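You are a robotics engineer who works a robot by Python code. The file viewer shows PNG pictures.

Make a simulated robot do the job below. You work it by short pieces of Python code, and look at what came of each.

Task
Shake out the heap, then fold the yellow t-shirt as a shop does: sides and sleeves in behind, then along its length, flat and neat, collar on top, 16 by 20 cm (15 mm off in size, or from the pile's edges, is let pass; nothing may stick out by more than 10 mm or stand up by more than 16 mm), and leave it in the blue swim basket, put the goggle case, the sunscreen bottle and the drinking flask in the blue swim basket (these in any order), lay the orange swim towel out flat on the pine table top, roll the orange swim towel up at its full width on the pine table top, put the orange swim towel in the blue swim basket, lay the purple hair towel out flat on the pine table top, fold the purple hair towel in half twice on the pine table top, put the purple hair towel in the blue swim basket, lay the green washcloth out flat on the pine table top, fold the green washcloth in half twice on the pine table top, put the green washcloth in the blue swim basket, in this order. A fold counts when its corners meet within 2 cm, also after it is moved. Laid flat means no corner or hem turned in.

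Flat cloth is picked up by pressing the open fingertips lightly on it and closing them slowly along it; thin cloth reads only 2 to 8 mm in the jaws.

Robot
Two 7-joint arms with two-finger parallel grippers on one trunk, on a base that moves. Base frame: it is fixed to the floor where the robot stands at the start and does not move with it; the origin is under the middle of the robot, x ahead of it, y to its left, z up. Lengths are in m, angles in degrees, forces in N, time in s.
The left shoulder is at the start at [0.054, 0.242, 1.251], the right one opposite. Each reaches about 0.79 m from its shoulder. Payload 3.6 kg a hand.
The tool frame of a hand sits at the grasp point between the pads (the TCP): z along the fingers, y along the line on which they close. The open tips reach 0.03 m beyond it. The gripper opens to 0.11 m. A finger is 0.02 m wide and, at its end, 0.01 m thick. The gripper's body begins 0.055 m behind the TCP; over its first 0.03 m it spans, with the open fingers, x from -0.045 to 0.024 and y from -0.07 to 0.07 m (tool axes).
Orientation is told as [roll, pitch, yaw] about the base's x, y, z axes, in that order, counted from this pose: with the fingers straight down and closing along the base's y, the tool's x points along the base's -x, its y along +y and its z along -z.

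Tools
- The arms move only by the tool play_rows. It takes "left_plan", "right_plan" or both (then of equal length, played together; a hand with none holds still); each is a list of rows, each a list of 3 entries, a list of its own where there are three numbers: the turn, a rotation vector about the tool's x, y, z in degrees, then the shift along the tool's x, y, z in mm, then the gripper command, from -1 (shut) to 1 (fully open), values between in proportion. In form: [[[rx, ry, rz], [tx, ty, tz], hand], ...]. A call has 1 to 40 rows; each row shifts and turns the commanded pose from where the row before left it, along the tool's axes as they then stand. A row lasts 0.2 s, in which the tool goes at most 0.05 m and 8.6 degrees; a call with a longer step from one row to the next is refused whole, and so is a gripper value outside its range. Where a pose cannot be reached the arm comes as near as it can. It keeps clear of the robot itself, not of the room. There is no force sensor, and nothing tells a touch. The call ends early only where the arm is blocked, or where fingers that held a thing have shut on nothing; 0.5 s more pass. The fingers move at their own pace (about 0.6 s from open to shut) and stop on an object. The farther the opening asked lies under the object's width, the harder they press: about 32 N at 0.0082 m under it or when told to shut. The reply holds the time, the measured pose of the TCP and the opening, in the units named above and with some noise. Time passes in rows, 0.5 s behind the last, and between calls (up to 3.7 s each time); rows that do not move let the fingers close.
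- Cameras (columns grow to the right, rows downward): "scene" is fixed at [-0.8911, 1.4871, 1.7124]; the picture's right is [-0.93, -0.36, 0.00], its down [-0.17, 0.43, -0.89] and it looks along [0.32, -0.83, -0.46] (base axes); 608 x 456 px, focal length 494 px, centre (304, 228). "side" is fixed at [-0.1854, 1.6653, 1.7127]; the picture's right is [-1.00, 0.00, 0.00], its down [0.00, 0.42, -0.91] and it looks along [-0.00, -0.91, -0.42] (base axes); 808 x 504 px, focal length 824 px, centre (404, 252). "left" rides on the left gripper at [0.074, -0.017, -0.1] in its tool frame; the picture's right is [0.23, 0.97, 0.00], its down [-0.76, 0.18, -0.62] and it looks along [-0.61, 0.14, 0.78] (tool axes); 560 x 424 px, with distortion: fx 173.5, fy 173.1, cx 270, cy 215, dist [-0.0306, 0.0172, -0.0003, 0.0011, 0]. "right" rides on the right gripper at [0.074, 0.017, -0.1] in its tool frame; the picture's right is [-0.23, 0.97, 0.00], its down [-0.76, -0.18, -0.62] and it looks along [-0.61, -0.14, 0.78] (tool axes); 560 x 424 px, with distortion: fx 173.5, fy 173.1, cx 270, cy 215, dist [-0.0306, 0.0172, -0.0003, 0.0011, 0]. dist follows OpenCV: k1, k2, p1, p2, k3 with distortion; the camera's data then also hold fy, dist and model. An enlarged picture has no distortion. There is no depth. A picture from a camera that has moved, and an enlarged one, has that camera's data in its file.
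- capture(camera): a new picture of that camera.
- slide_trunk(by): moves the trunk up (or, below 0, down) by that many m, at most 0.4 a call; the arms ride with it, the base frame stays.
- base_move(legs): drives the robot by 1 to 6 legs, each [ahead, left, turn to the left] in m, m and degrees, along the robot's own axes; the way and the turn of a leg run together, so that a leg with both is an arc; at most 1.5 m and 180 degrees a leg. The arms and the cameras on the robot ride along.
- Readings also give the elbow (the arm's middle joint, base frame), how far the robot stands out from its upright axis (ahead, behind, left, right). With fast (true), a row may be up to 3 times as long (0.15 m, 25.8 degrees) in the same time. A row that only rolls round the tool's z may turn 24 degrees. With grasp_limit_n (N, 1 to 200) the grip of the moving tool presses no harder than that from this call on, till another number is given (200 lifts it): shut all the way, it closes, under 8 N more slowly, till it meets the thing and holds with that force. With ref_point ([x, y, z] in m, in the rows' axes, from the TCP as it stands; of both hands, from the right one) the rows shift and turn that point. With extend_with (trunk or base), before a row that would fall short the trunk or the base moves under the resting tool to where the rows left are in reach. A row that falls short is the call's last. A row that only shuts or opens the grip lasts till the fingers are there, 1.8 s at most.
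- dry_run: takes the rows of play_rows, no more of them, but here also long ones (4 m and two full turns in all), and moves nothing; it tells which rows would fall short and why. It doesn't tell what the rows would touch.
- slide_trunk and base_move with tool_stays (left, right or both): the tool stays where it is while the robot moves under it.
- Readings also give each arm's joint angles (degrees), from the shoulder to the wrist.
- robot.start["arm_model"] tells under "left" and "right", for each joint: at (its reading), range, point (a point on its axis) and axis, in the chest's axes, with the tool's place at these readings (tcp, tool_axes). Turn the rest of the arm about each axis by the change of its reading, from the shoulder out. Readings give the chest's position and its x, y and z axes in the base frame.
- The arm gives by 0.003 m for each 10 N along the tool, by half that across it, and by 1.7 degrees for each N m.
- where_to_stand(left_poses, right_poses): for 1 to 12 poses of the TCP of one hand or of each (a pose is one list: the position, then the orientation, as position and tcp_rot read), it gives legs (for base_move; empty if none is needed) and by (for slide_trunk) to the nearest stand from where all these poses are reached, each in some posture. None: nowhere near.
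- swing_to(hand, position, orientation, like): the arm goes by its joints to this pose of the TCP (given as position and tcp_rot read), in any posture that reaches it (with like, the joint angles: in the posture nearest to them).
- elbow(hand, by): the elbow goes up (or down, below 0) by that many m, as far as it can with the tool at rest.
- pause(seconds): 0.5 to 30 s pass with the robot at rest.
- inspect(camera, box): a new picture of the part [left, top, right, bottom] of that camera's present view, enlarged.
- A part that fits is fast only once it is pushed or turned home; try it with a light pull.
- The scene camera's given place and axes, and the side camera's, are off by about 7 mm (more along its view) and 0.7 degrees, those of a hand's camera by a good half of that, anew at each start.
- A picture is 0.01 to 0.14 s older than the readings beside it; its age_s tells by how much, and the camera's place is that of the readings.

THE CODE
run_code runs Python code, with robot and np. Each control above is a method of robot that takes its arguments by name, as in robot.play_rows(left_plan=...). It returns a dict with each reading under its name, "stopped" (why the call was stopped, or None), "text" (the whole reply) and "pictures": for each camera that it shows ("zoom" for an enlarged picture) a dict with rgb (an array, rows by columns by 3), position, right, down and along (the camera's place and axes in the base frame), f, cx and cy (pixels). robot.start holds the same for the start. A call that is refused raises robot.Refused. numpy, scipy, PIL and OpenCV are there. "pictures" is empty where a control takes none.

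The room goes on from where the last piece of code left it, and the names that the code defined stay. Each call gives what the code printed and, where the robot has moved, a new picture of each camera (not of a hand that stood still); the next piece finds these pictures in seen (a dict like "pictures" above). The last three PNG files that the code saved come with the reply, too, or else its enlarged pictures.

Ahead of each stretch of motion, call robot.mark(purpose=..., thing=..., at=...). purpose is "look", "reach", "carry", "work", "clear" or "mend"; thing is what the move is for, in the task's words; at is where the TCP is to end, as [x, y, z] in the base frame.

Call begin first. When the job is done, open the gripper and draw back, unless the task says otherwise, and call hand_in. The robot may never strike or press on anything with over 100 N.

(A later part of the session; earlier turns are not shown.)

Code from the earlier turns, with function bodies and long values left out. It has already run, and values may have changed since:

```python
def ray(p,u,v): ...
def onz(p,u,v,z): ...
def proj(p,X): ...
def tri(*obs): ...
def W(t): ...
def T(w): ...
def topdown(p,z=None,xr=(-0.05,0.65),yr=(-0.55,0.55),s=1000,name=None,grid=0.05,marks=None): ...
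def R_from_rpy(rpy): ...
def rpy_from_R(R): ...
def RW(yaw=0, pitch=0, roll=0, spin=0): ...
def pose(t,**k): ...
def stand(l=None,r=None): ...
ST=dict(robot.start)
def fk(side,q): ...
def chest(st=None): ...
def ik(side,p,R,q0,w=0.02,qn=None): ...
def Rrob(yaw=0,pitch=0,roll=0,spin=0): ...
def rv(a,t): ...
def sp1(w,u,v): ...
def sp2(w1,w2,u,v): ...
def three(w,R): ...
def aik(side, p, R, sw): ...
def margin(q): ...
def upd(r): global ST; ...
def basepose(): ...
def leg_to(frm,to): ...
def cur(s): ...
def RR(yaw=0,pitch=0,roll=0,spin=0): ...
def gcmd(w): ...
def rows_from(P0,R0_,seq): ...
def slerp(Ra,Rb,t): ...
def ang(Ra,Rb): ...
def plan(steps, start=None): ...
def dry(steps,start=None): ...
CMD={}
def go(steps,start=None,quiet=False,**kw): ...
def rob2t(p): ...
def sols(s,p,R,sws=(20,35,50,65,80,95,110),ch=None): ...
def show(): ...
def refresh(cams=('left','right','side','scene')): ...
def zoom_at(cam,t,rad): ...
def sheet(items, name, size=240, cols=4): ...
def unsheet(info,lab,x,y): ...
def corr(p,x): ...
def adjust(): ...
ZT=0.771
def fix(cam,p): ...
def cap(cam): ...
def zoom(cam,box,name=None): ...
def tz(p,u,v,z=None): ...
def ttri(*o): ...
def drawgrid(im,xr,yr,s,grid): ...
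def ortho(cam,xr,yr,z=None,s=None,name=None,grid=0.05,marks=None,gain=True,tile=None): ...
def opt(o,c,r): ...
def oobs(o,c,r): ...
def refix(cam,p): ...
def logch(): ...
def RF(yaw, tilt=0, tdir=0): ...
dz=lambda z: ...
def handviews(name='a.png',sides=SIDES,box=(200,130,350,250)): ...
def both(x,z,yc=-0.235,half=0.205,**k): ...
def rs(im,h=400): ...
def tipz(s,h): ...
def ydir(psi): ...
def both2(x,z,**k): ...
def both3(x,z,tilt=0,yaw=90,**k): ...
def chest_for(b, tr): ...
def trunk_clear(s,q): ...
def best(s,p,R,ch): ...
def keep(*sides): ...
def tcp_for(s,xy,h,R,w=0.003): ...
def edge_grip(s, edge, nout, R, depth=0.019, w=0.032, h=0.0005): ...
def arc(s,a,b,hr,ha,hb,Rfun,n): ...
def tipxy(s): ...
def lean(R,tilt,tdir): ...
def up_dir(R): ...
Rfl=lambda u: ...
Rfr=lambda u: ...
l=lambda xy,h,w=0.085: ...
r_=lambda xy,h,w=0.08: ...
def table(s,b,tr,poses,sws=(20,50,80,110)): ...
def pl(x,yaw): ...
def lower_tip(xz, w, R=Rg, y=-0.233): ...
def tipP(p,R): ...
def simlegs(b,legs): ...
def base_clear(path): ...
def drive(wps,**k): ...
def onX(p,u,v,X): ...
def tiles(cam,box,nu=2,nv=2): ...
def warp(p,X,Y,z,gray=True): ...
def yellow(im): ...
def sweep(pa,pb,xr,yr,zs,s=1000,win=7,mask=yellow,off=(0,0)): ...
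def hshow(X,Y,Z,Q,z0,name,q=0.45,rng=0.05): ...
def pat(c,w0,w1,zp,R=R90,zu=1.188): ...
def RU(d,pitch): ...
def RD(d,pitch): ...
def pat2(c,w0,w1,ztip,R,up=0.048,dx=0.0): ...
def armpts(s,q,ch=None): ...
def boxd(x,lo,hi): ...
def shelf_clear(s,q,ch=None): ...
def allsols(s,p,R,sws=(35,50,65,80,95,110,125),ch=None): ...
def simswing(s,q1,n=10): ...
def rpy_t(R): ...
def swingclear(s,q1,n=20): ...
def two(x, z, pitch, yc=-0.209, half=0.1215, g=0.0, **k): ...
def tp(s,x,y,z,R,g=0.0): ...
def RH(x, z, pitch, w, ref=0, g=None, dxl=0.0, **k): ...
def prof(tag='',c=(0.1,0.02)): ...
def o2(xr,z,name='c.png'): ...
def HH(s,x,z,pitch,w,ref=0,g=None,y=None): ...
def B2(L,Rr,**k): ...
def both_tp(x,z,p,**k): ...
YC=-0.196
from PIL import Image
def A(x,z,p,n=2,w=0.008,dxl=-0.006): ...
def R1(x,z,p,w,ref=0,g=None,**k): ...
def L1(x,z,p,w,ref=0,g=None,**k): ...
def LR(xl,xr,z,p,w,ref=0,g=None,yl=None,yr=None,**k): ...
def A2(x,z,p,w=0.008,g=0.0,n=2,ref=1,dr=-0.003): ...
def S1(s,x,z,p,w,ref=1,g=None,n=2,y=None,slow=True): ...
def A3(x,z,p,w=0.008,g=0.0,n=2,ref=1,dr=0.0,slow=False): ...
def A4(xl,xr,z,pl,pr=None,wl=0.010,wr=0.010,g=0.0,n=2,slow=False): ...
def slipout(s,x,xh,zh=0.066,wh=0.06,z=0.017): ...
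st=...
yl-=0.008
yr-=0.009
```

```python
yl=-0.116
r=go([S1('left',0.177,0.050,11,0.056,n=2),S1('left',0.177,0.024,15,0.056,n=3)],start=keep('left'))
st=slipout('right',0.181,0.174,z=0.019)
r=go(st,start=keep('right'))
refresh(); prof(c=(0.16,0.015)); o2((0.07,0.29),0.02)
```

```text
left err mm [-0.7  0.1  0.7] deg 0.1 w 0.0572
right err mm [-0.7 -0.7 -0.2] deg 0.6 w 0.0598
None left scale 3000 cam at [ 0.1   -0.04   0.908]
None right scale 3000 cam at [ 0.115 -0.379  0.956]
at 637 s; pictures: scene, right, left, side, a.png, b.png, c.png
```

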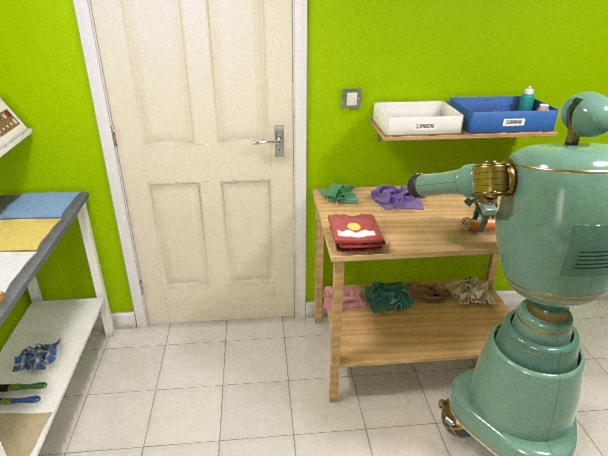

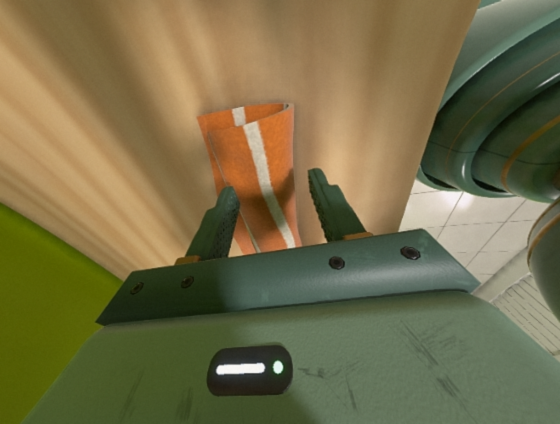

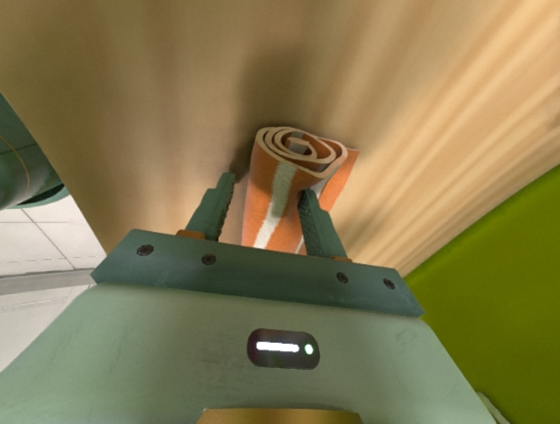

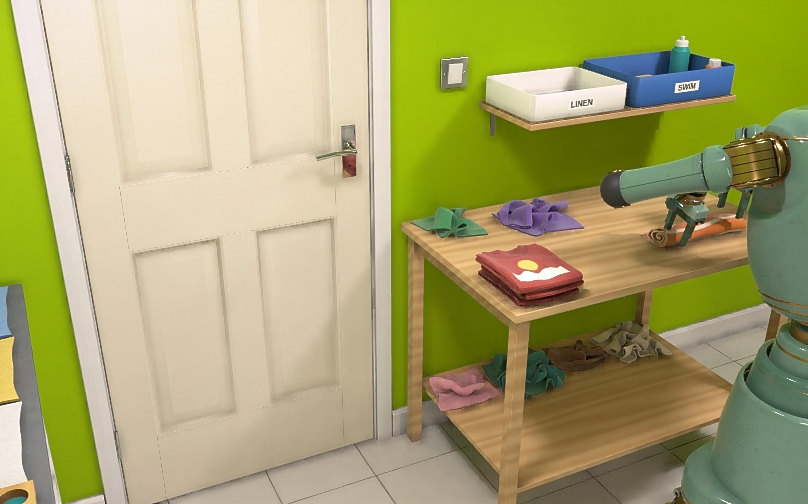

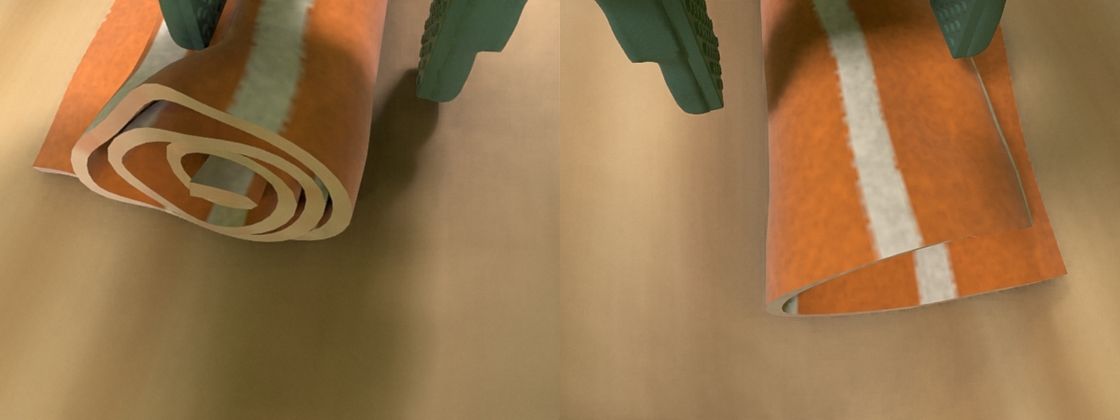

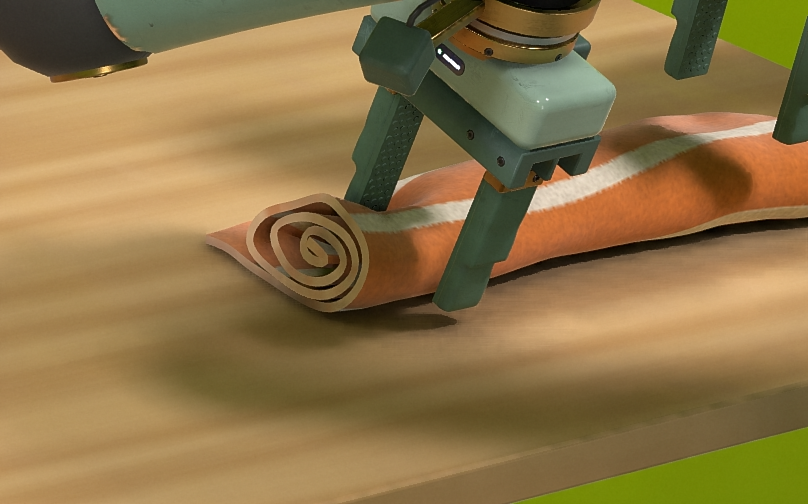

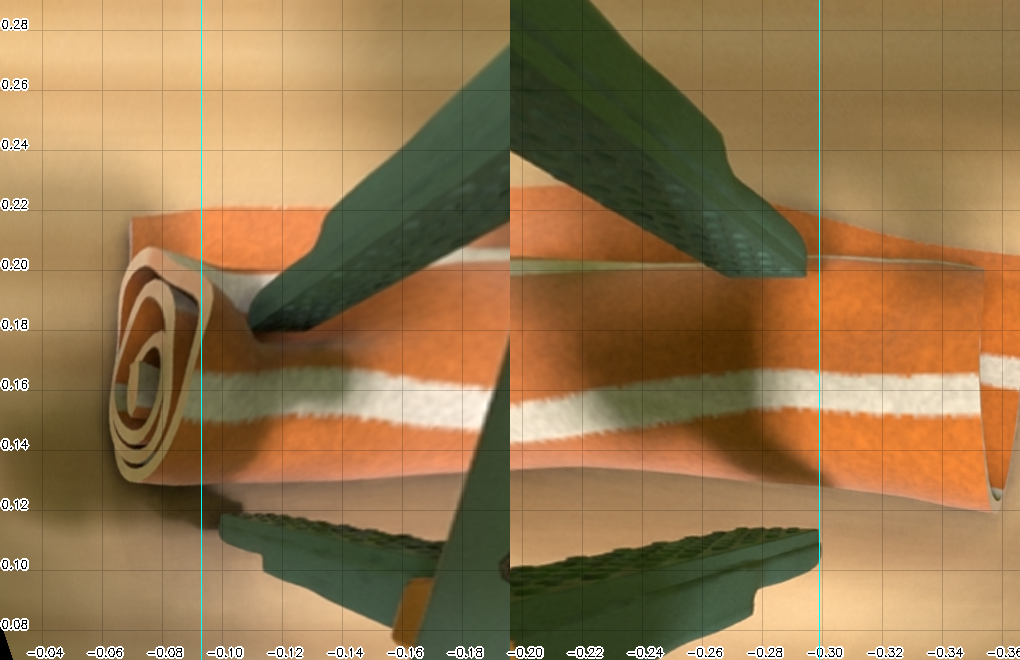

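```python
show()
r=go([S1('right',0.174,0.050,11,0.058,n=2),S1('right',0.174,0.024,15,0.058,n=3)],start=keep('right'))
show()
```

```text
t 636.6 base [-0.2785 -0.1977 -0.05  ] chest [-0.2082 -0.1963  1.1376] pitch 11.3 [-0.251, 0.512]
left [ 0.142  -0.1161  0.8207] z [ 0.26 -0.   -0.97] y [ 0.97 -0.    0.26] w 0.0572 q [  75.   29.  -89.  120.   86. -112.   36.] elb [0.07 0.17 1.01]
right [ 0.1403 -0.3097  0.8615] z [ 0.11  0.   -0.99] y [-0.99  0.   -0.11] w 0.0598 q [  86.   35.  -90.  122.  103. -108.   31.] elb [ 0.07 -0.6   1.06]
right err mm [-0.8 -0.2  0.1] deg 0.3 w 0.0598
t 638.1 base [-0.2785 -0.1977 -0.05  ] chest [-0.2082 -0.1962  1.1375] pitch 11.3 [-0.251, 0.512]
left [ 0.142  -0.1161  0.8207] z [ 0.26 -0.   -0.97] y [ 0.97 -0.    0.26] w 0.0572 q [  75.   29.  -89.  120.   86. -112.   37.] elb [0.07 0.17 1.01]
right [ 0.1375 -0.3092  0.8146] z [ 0.26  0.   -0.96] y [-0.96  0.   -0.26] w 0.0598 q [  77.   36.  -92.  124.   83. -106.   34.] elb [ 0.06 -0.6   1.02]
at 638 s; pictures: scene, right, side
```

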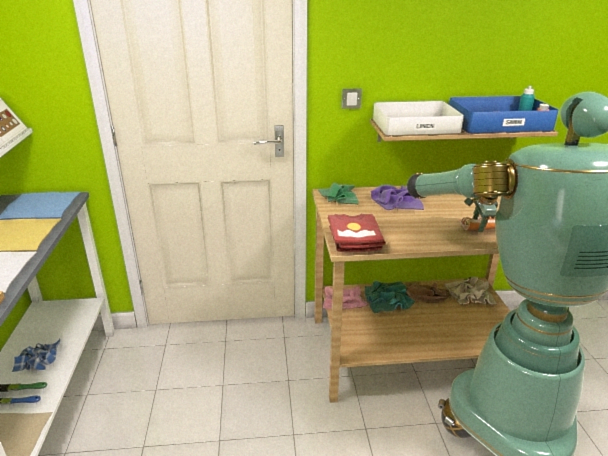

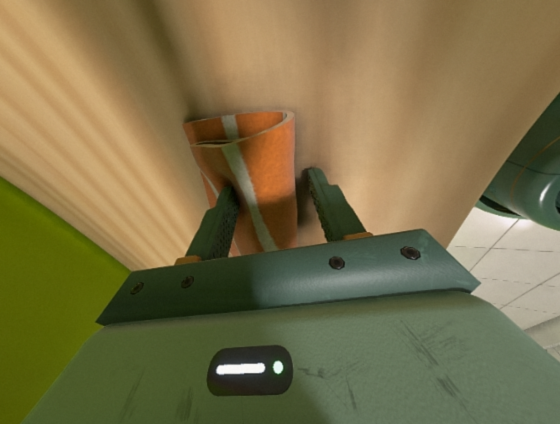

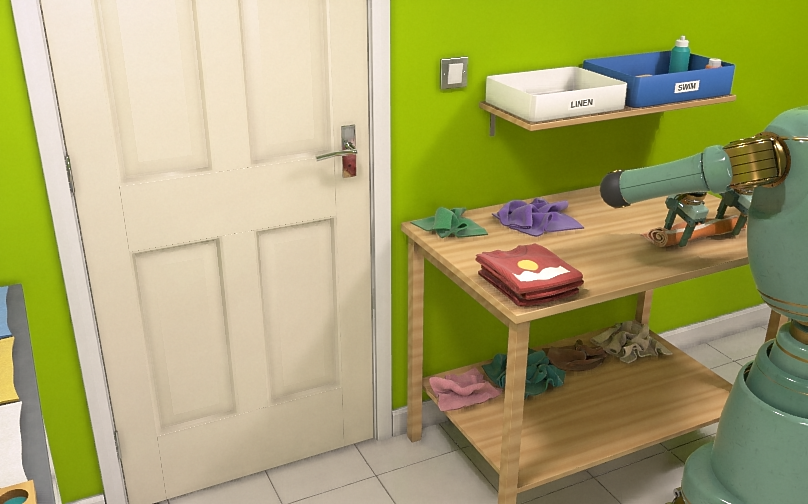

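```python
st=[A4(0.177,0.174,0.0205,15,15,0.056,0.058,g=None,n=1),A4(0.177,0.174,0.0175,14,14,0.007,0.007,n=8,slow=True),A4(0.177,0.174,0.0175,14,14,n=1),
    A4(0.176,0.173,0.028,-3),A4(0.171,0.168,0.036,-25,n=3),A4(0.167,0.164,0.043,-42,n=2),A4(0.185,0.182,0.042,-43),A4(0.205,0.202,0.034,-44),A4(0.223,0.220,0.020,-44,n=3)]
r=go(st,start=keep())
prof(c=(0.20,0.02))
```

```text
left err mm [-6.  -0.4  4.4] deg 0.2 w 0.0176
right err mm [0.  0.3 0. ] deg 0.5 w 0.0169
at 644 s; pictures: scene, right, left, side, a.png, b.png
```

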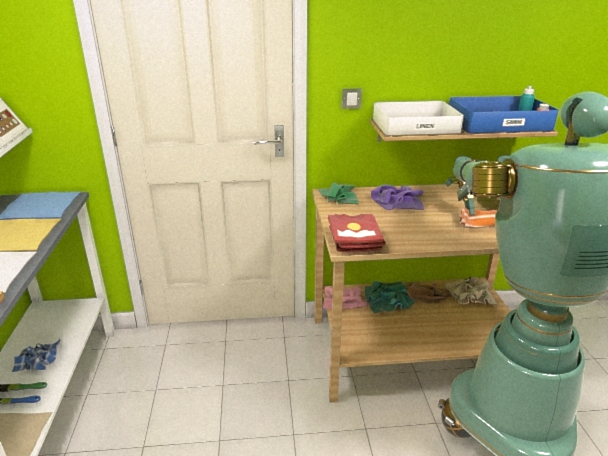

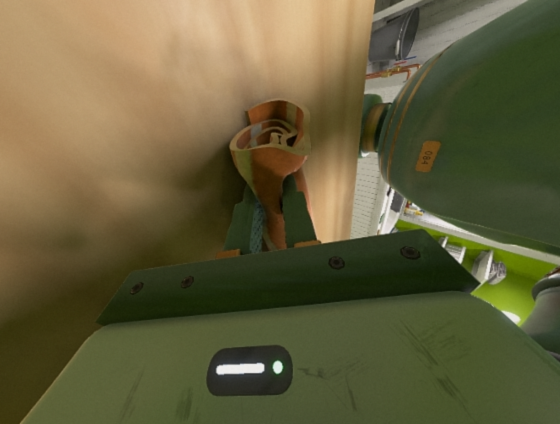

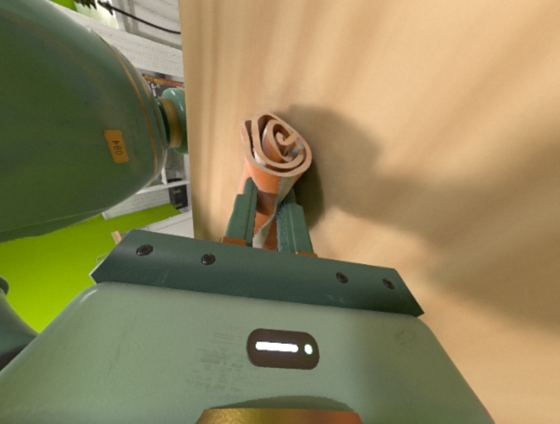

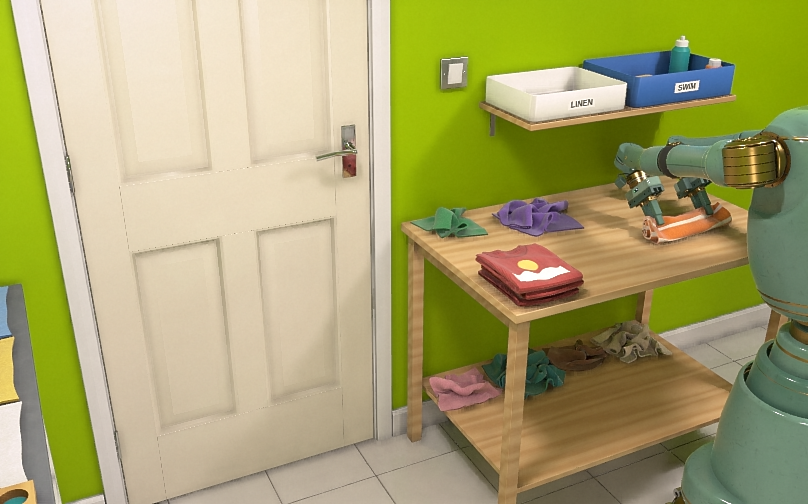

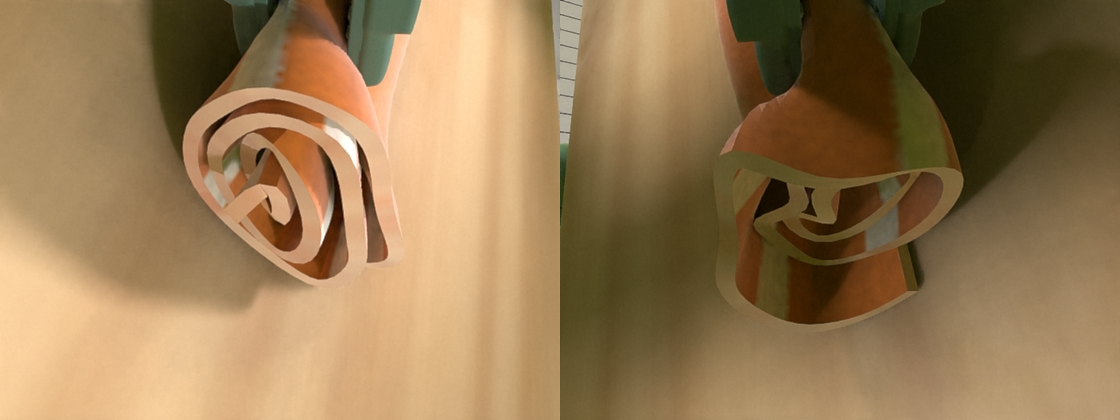

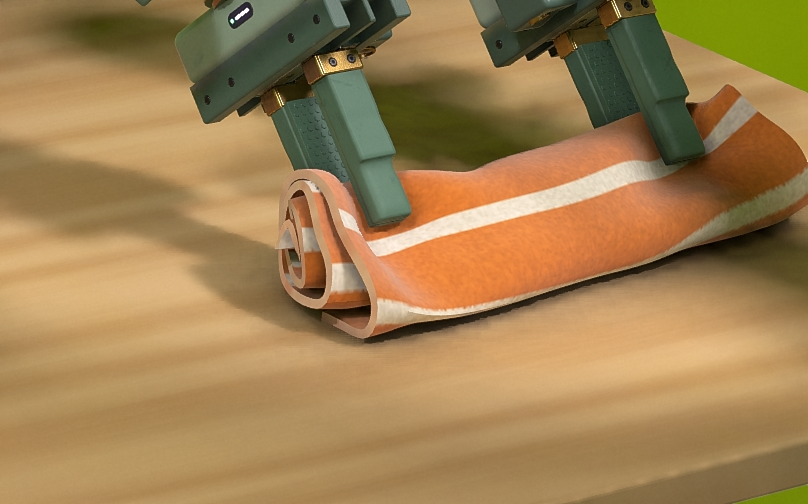

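```python
r=go([A4(0.180,0.180,0.021,-44,n=3)],start=keep())
robot.mark(purpose='clear',thing='orange swim towel',at=list(map(float,W([0.17,YC-0.02,ZT+0.11]))))
def B3(x,z,p,w,ref=0,n=2): return dict(left=HH('left',x,z,p,w,ref=ref,y=yl),right=HH('right',x,z,p,w,ref=ref,y=yr),n=n,slow=True)
st=[B3(0.178,0.034,-44,0.042,n=3),B3(0.206,0.052,-42,0.046,n=3),B3(0.200,0.085,-22,0.06,n=3),B3(0.172,0.088,0,0.09,n=3)]
r=go(st,start=keep())
refresh(); prof(c=(0.17,0.02)); o2((0.07,0.29),0.025)
```

```text
left err mm [-6.   0.2  3.8] deg 0.2 w 0.0176
right err mm [1.2 0.4 0.2] deg 0.4 w 0.0169
left err mm [-5.4  0.2  3.8] deg 0.3 w 0.0904
right err mm [ 0.5 -0.1 -0.8] deg 0.4 w 0.09
None left scale 3000 cam at [ 0.149 -0.039  0.991]
None right scale 3000 cam at [ 0.157 -0.379  0.984]
at 648 s; pictures: scene, right, left, side, a.png, b.png, c.png
```

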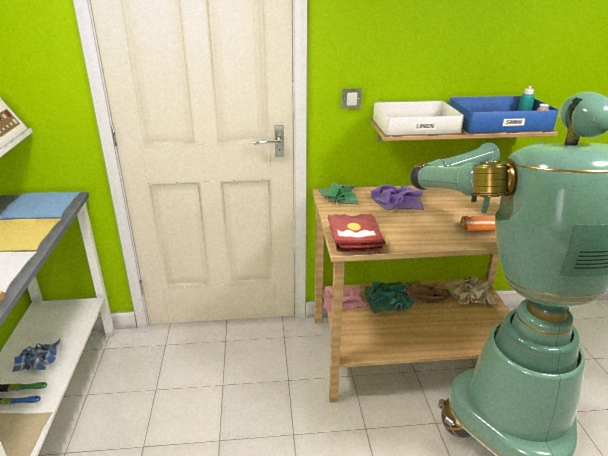

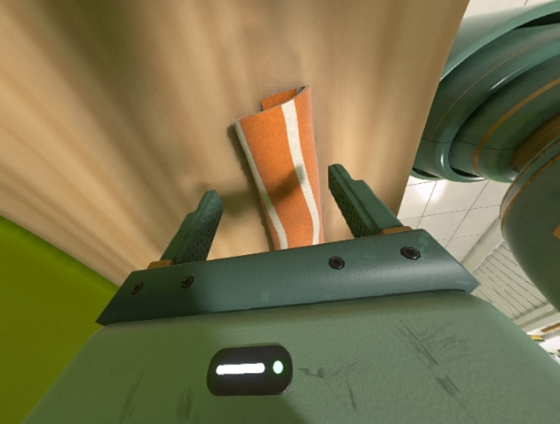

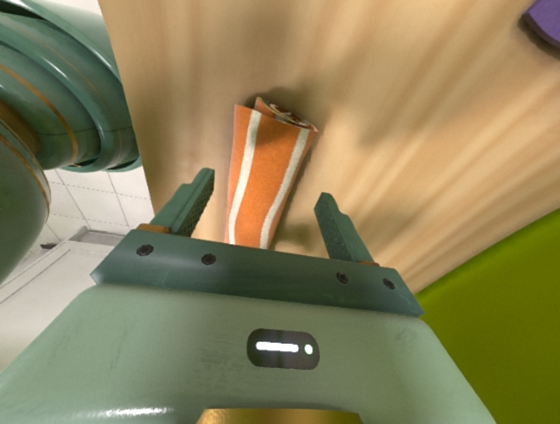

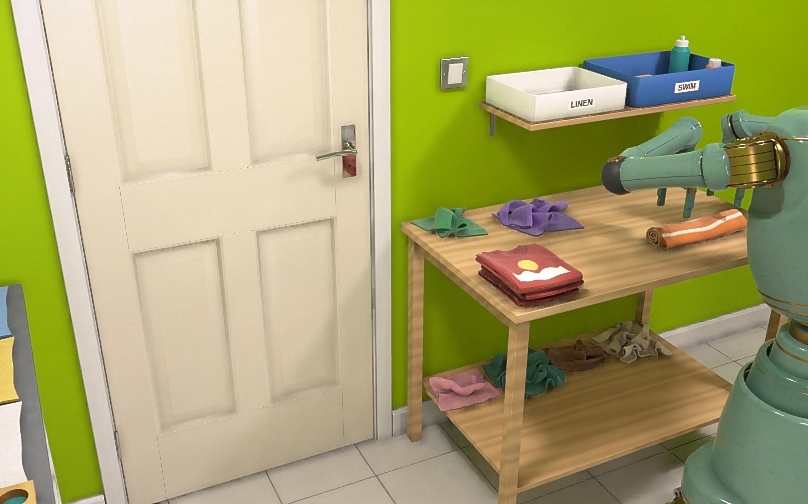

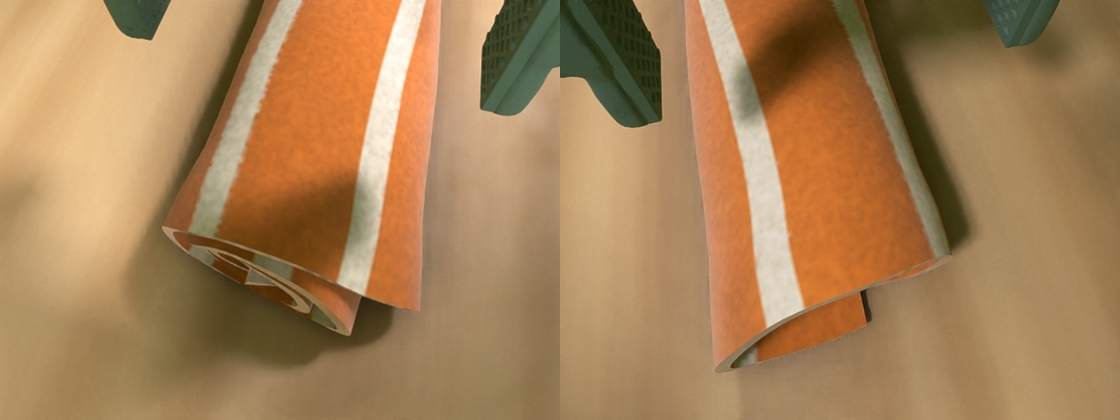

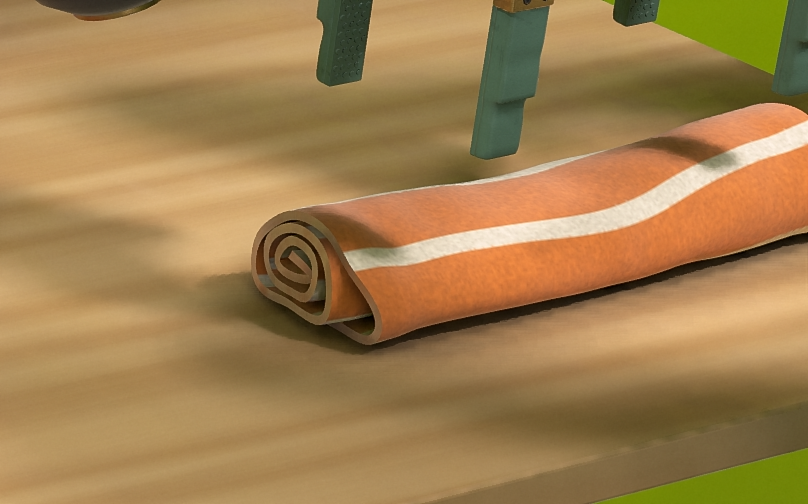

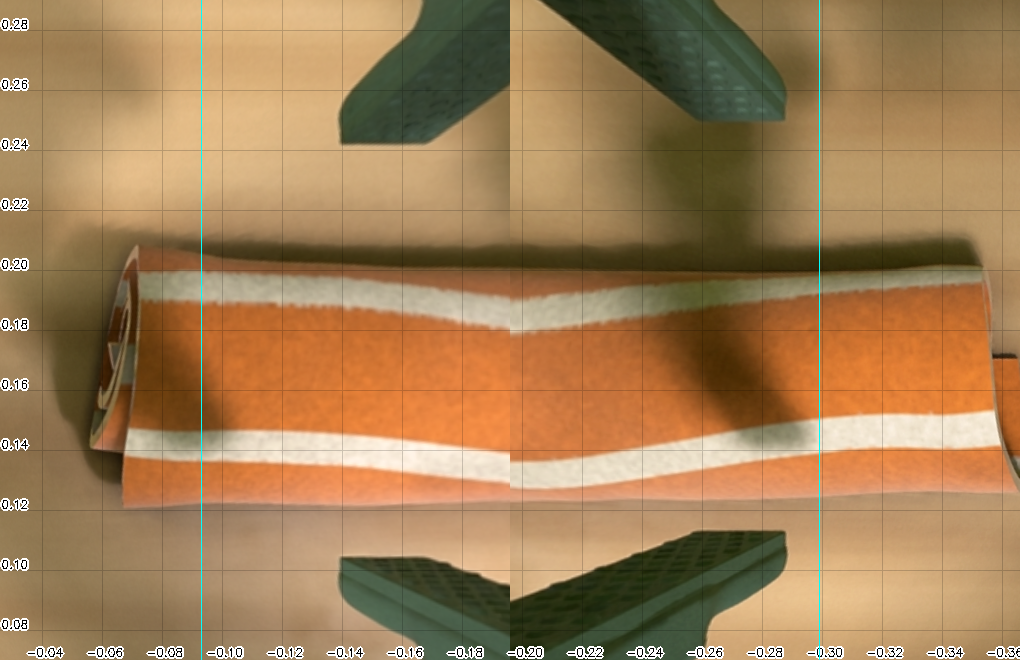

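```python
for s in ('left','right'): CMD[s]=cur(s)
show()
a=robot.inspect(camera='side',box=[570,25,750,135])['pictures']['zoom']['rgb']
b=robot.inspect(camera='scene',box=[440,75,570,150])['pictures']['zoom']['rgb']
Image.fromarray(a).save('a.png');Image.fromarray(b).save('b.png')
for p in (5,10,15,20,25):
    L=HH('left',0.42,0.334+0.023,p,0.018,ref=0,y=-0.19); Rr=HH('right',0.42,0.334+0.023,p,0.018,ref=0,y=-0.36)
    try:
        w=robot.where_to_stand(left_poses=[list(map(float,W(L[0])))+list(map(float,rpy_t(L[1])))],right_poses=[list(map(float,W(Rr[0])))+list(map(float,rpy_t(Rr[1])))])
        print(p,w['text'])
    except Exception as e: print(p,e)
```

```text
t 647.9 base [-0.2785 -0.1976 -0.05  ] chest [-0.2077 -0.1959  1.1375] pitch 11.3 [-0.251, 0.512]
left [ 0.1666 -0.1158  0.8962] z [-0. -0. -1.] y [ 1.  0. -0.] w 0.0904 q [  80.   26.  -74.  110.  119. -127.   35.] elb [0.09 0.16 1.04]
right [ 0.1725 -0.3091  0.8862] z [ 0.01  0.   -1.  ] y [-1.    0.   -0.01] w 0.09 q [  83.   33.  -79.  112.  116. -118.   26.] elb [ 0.08 -0.58  1.05]
5 legs: [[0.525, -0.525, 0.0], [0.0, 0.0, 60.0]]
by: 0.0
10 legs: [[0.525, -0.525, 0.0], [0.0, 0.0, 60.0]]
by: 0.0
15 legs: [[0.525, -0.525, 0.0], [0.0, 0.0, 60.0]]
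by: 0.0
20 legs: [[0.525, -0.525, 0.0], [0.0, 0.0, 60.0]]
by: 0.0
25 legs: [[0.525, -0.525, 0.0], [0.0, 0.0, 60.0]]
by: 0.0
at 648 s; pictures: scene, side, a.png, b.png
```

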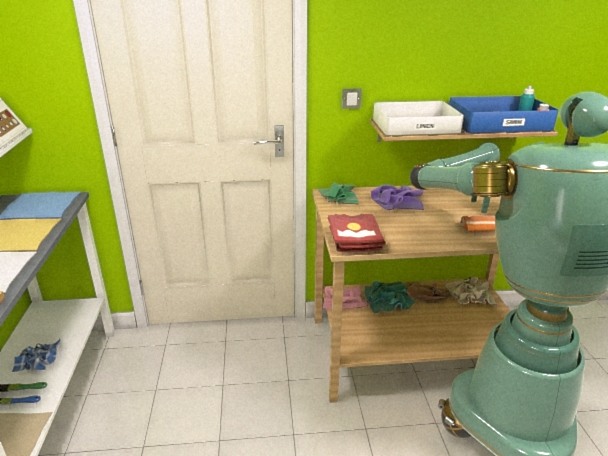

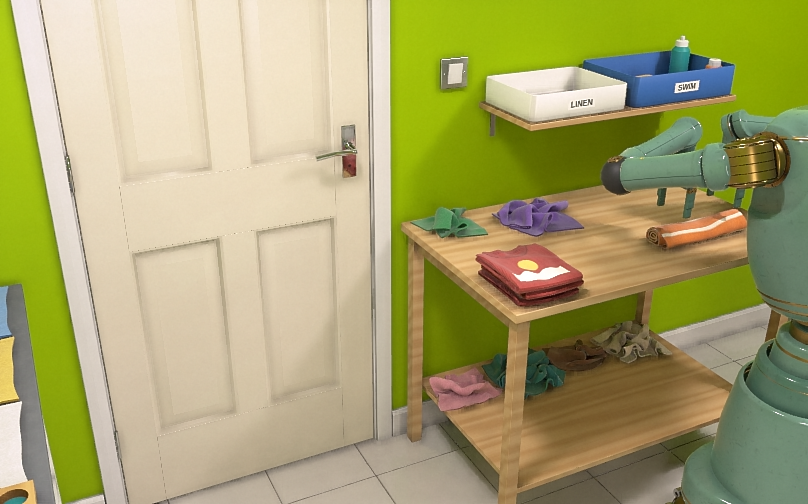

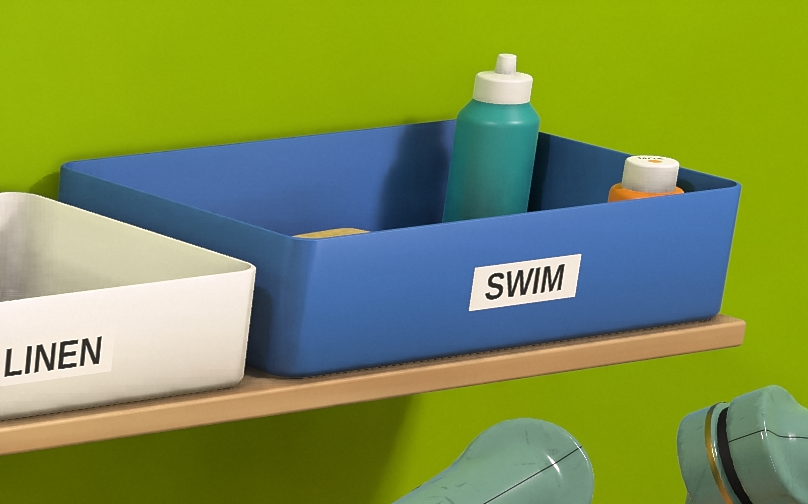

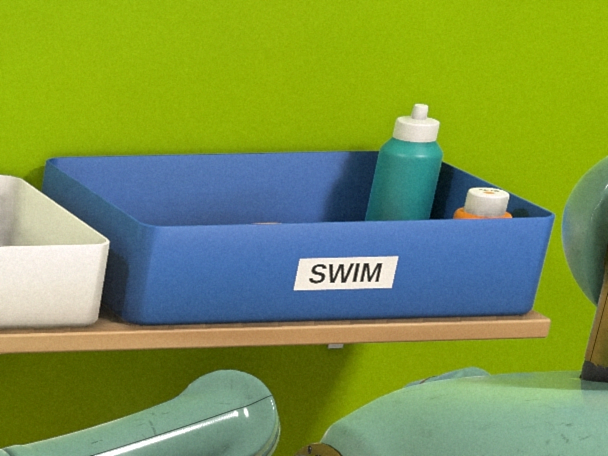

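```python
import dis
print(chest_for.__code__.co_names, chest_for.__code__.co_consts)
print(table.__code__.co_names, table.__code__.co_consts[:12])
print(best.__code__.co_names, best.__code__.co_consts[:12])
for tr in (0,0.1,1.137,1.24):
    try:
        c=chest_for((-0.2785,-0.198,0),tr); print(tr,c)
    except Exception as e: print(tr,e)
print(ST.keys())
```

```text
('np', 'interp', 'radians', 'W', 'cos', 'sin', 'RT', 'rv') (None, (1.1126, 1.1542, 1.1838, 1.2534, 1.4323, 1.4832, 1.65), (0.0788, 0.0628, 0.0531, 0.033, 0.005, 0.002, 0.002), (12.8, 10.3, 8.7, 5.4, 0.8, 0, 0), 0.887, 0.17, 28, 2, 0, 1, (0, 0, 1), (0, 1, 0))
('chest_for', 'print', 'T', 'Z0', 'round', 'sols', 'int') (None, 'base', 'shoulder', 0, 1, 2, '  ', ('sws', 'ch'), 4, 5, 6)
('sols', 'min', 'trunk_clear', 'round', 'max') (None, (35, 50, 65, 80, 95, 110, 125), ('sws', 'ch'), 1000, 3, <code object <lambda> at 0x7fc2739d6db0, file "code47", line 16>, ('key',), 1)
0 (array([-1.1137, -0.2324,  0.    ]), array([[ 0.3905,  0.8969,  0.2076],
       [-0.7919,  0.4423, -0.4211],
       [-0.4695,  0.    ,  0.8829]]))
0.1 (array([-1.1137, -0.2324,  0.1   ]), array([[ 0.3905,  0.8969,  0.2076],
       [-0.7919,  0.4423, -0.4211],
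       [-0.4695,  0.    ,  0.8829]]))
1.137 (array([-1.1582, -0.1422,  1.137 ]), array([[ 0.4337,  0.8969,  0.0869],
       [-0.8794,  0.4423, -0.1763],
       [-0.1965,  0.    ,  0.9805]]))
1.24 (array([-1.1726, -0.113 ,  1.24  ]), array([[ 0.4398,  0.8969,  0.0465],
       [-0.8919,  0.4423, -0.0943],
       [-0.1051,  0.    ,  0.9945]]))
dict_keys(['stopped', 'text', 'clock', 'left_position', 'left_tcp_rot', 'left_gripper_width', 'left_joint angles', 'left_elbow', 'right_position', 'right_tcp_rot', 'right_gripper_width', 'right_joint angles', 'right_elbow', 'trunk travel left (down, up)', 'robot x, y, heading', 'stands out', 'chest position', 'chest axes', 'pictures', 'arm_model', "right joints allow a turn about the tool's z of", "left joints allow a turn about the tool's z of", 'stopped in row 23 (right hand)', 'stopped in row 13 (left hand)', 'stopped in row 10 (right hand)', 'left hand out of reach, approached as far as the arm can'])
at 648 s; pictures: none, as the robot has not moved
```

```python
b=(-0.275,-0.275,0)
for tr in (1.14,1.19,1.24,1.30,1.36,1.42):
    ch=chest_for(b,tr)
    row=[]
    for p in (0,10,15,20,25,30,35):
        ok=[]
        for z in (0.334+0.025,0.334+0.16):
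            P,R,_=HH('left',0.42,z,p,0.018,ref=0,y=-0.19)
            try: q=best('left',P,R,ch)
            except Exception as e: q=None
            ok.append('Y' if q is not None and q!=[] else '-')
        row.append(f"{p}:{''.join(ok)}")
    print(tr,row)
P,R,_=HH('left',0.42,0.36,30,0.018,ref=0,y=-0.19); print(best('left',P,R,chest_for(b,1.30)))
```

```text
1.14 ['0:--', '10:--', '15:--', '20:Y-', '25:Y-', '30:Y-', '35:YY']
1.19 ['0:--', '10:--', '15:--', '20:Y-', '25:Y-', '30:YY', '35:YY']
1.24 ['0:--', '10:--', '15:--', '20:Y-', '25:Y-', '30:YY', '35:YY']
1.3 ['0:--', '10:--', '15:--', '20:Y-', '25:Y-', '30:YY', '35:YY']
1.36 ['0:--', '10:--', '15:--', '20:--', '25:YY', '30:YY', '35:YY']
1.42 ['0:--', '10:--', '15:--', '20:--', '25:-Y', '30:YY', '35:YY']
(95, 32, np.float64(0.124), array([ 96.,   9., -88.,  53.,  93., -85., -19.]))
at 648 s; pictures: none, as the robot has not moved
```

```python
yl,yr=-0.127,-0.305
robot.mark(purpose='reach',thing='orange swim towel',at=list(map(float,W([0.165,-0.216,ZT+0.047]))))
st=[A4(0.176,0.176,0.056,10,10,0.064,0.064,g=None,n=3,slow=True),A4(0.176,0.176,0.0215,15,15,0.062,0.062,g=None,n=3),
    A4(0.176,0.176,0.0185,16,16,0.010,0.010,n=8,slow=True),A4(0.176,0.176,0.0185,16,16,0.016,0.016,n=1)]
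r=go(st)
robot.mark(purpose='carry',thing='orange swim towel',at=list(map(float,W([0.41,-0.273,1.165]))))
r=go([A4(0.176,0.176,0.05,18,18,0.016,0.016,n=3),A4(0.19,0.19,0.12,22,22,0.016,0.016,n=4)],start=keep())
prof(c=(0.19,0.11))
```

```text
left err mm [-1.3  0.3  3. ] deg 0.7 w 0.0148
right err mm [-1.6  0.7  3.9] deg 0.4 w 0.0166
left err mm [-1.4 -0.3  0.6] deg 0.2 w 0.0137
right err mm [-0.3 -0.1  0.7] deg 0.5 w 0.0151
at 654 s; pictures: scene, right, left, side, a.png, b.png
```

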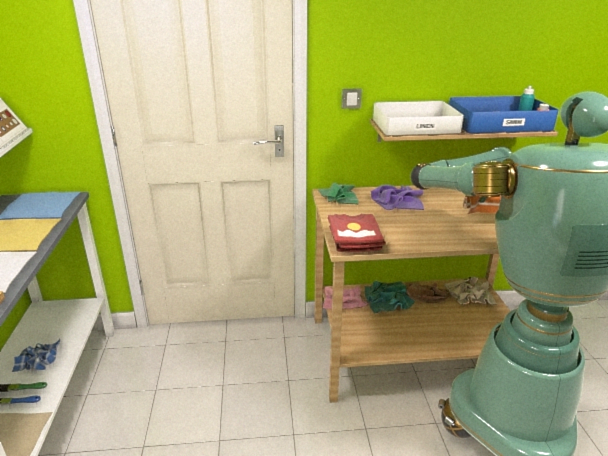

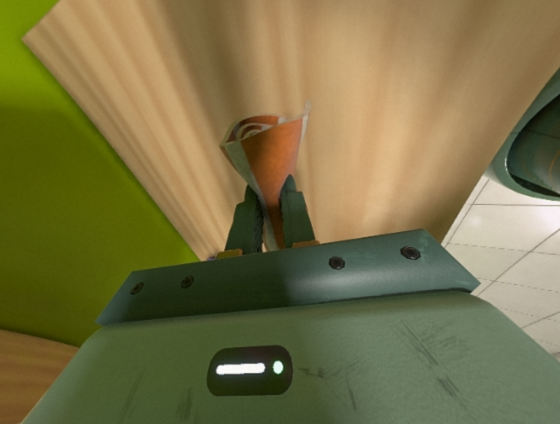

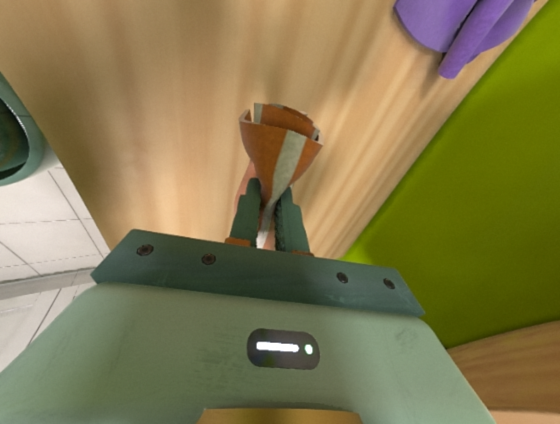

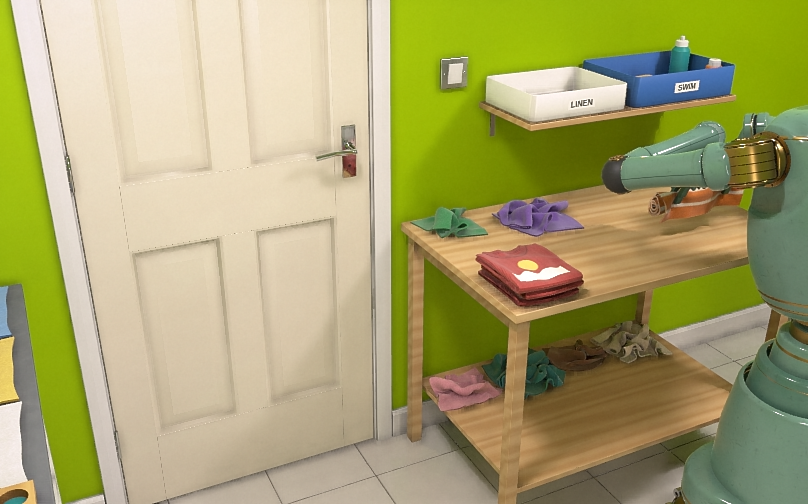

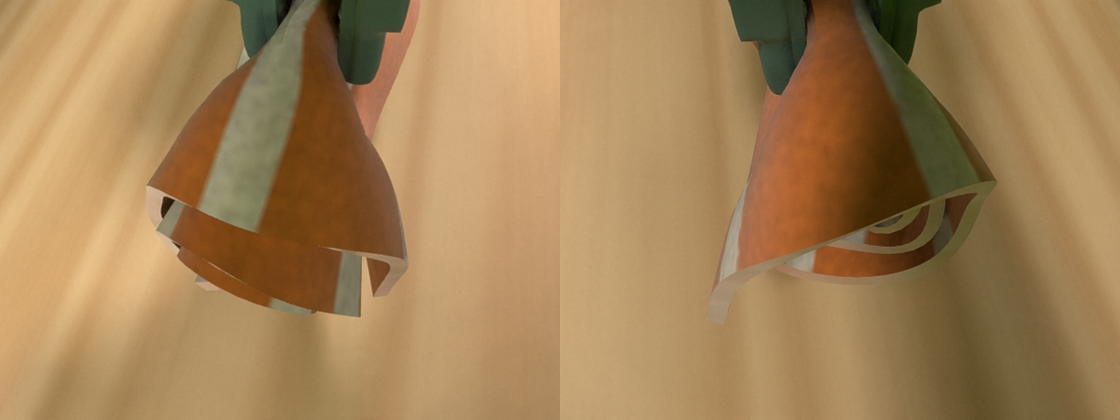

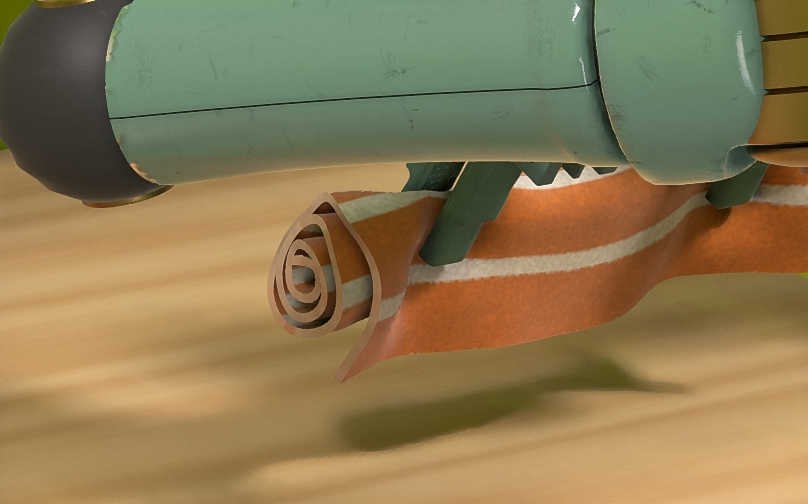

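```python
r=robot.slide_trunk(by=0.16); upd(r); print(r['stopped'])
drive([[-0.272,-0.272,0]])
for s in ('left','right'): CMD[s]=cur(s)
show()
yl,yr=-0.272+0.089,-0.272-0.089
def C(x,z,p,n=None,w=0.015,g=0.0,zl=0,dy=0,**k):
    d=dict(left=HH('left',x,z-ZT+zl,p,w,ref=0,g=g,y=yl+dy),right=HH('right',x,z-ZT,p,w,ref=0,g=g,y=yr+dy),**k)
    if n: d['n']=n
    return d
dry([C(0.24,1.27,28),C(0.40,1.275,30),C(0.42,1.22,26),C(0.425,1.17,22),C(0.42,1.135,20)])
```

```text
None
clearance 0.047
t 658.3 base [-0.2724 -0.2694  0.05  ] chest [-0.2479 -0.2682  1.2977] pitch 3.8 [-0.411, 0.352]
left [ 0.1771 -0.1999  1.0794] z [ 0.38 -0.   -0.93] y [ 0.93 -0.    0.38] w 0.0137 q [  91.   26.  -95.  114.   95. -103.   32.] elb [0.06 0.08 1.28]
right [ 0.1776 -0.3776  1.0743] z [ 0.37 -0.   -0.93] y [-0.93  0.   -0.37] w 0.0151 q [  89.   34.  -93.  117.   94. -102.   27.] elb [ 0.05 -0.66  1.27]
t 658.3 base [-0.2724 -0.2694  0.05  ] chest [-0.2479 -0.2682  1.2977] pitch 3.8 [-0.411, 0.352]
left [ 0.1771 -0.1999  1.0794] z [ 0.38 -0.   -0.93] y [ 0.93 -0.    0.38] w 0.0137 q [  91.   26.  -95.  114.   95. -103.   32.] elb [0.06 0.08 1.28]
right [ 0.1776 -0.3776  1.0743] z [ 0.37 -0.   -0.93] y [-0.93  0.   -0.37] w 0.0151 q [  89.   34.  -93.  117.   94. -102.   27.] elb [ 0.05 -0.66  1.27]
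dry(15 rows): every row is in reach
at 658 s; pictures: scene, right, left, side
```

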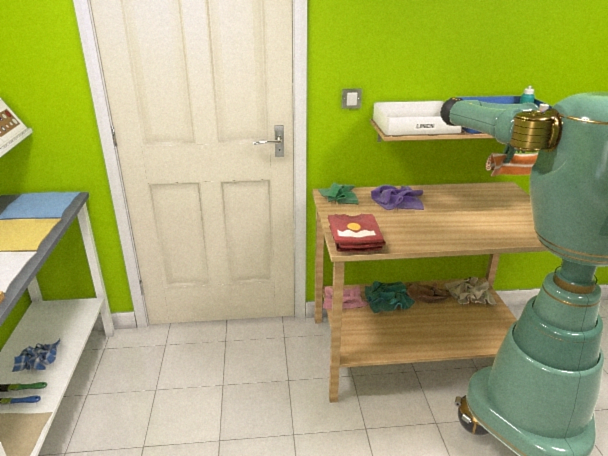

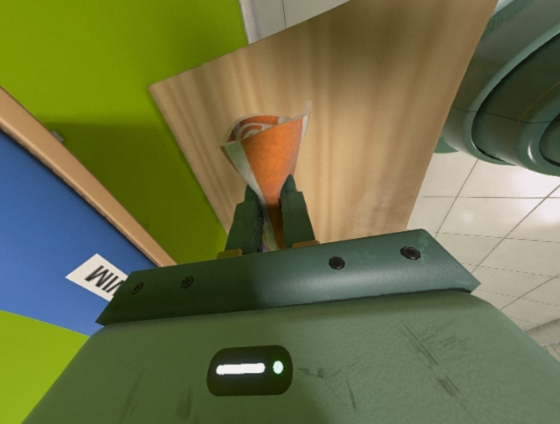

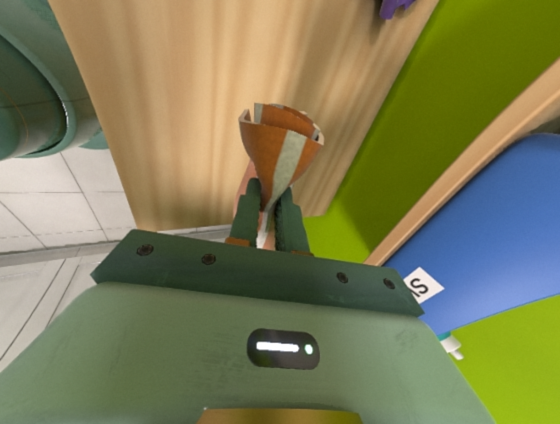

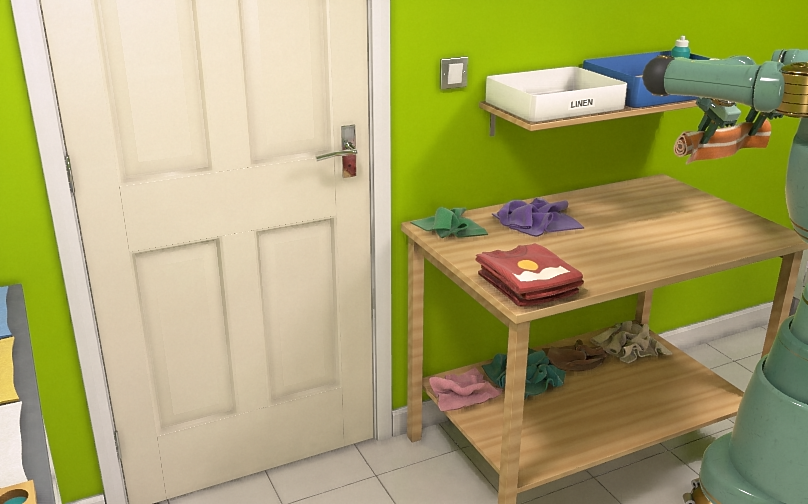

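```python
r=go([C(0.24,1.265,28),C(0.408,1.272,30)])
handviews('a.png',box=(150,40,400,230))
ortho('left',(0.34,0.56),(-0.24,-0.06),z=1.191,name='b.png',grid=0.02,tile=False)
ortho('right',(0.34,0.56),(-0.52,-0.34),z=1.191,name='c.png',grid=0.02,tile=False)
```

```text
left err mm [ 0.1 -1.  -0.4] deg 0.2 w 0.0133
right err mm [ 0.1 -0.6 -0.2] deg 0.4 w 0.0151
b.png left scale 3600 cam at [ 0.328 -0.108  1.375]
c.png right scale 3600 cam at [ 0.333 -0.432  1.373]
at 662 s; pictures: scene, right, left, side, a.png, b.png, c.png
```

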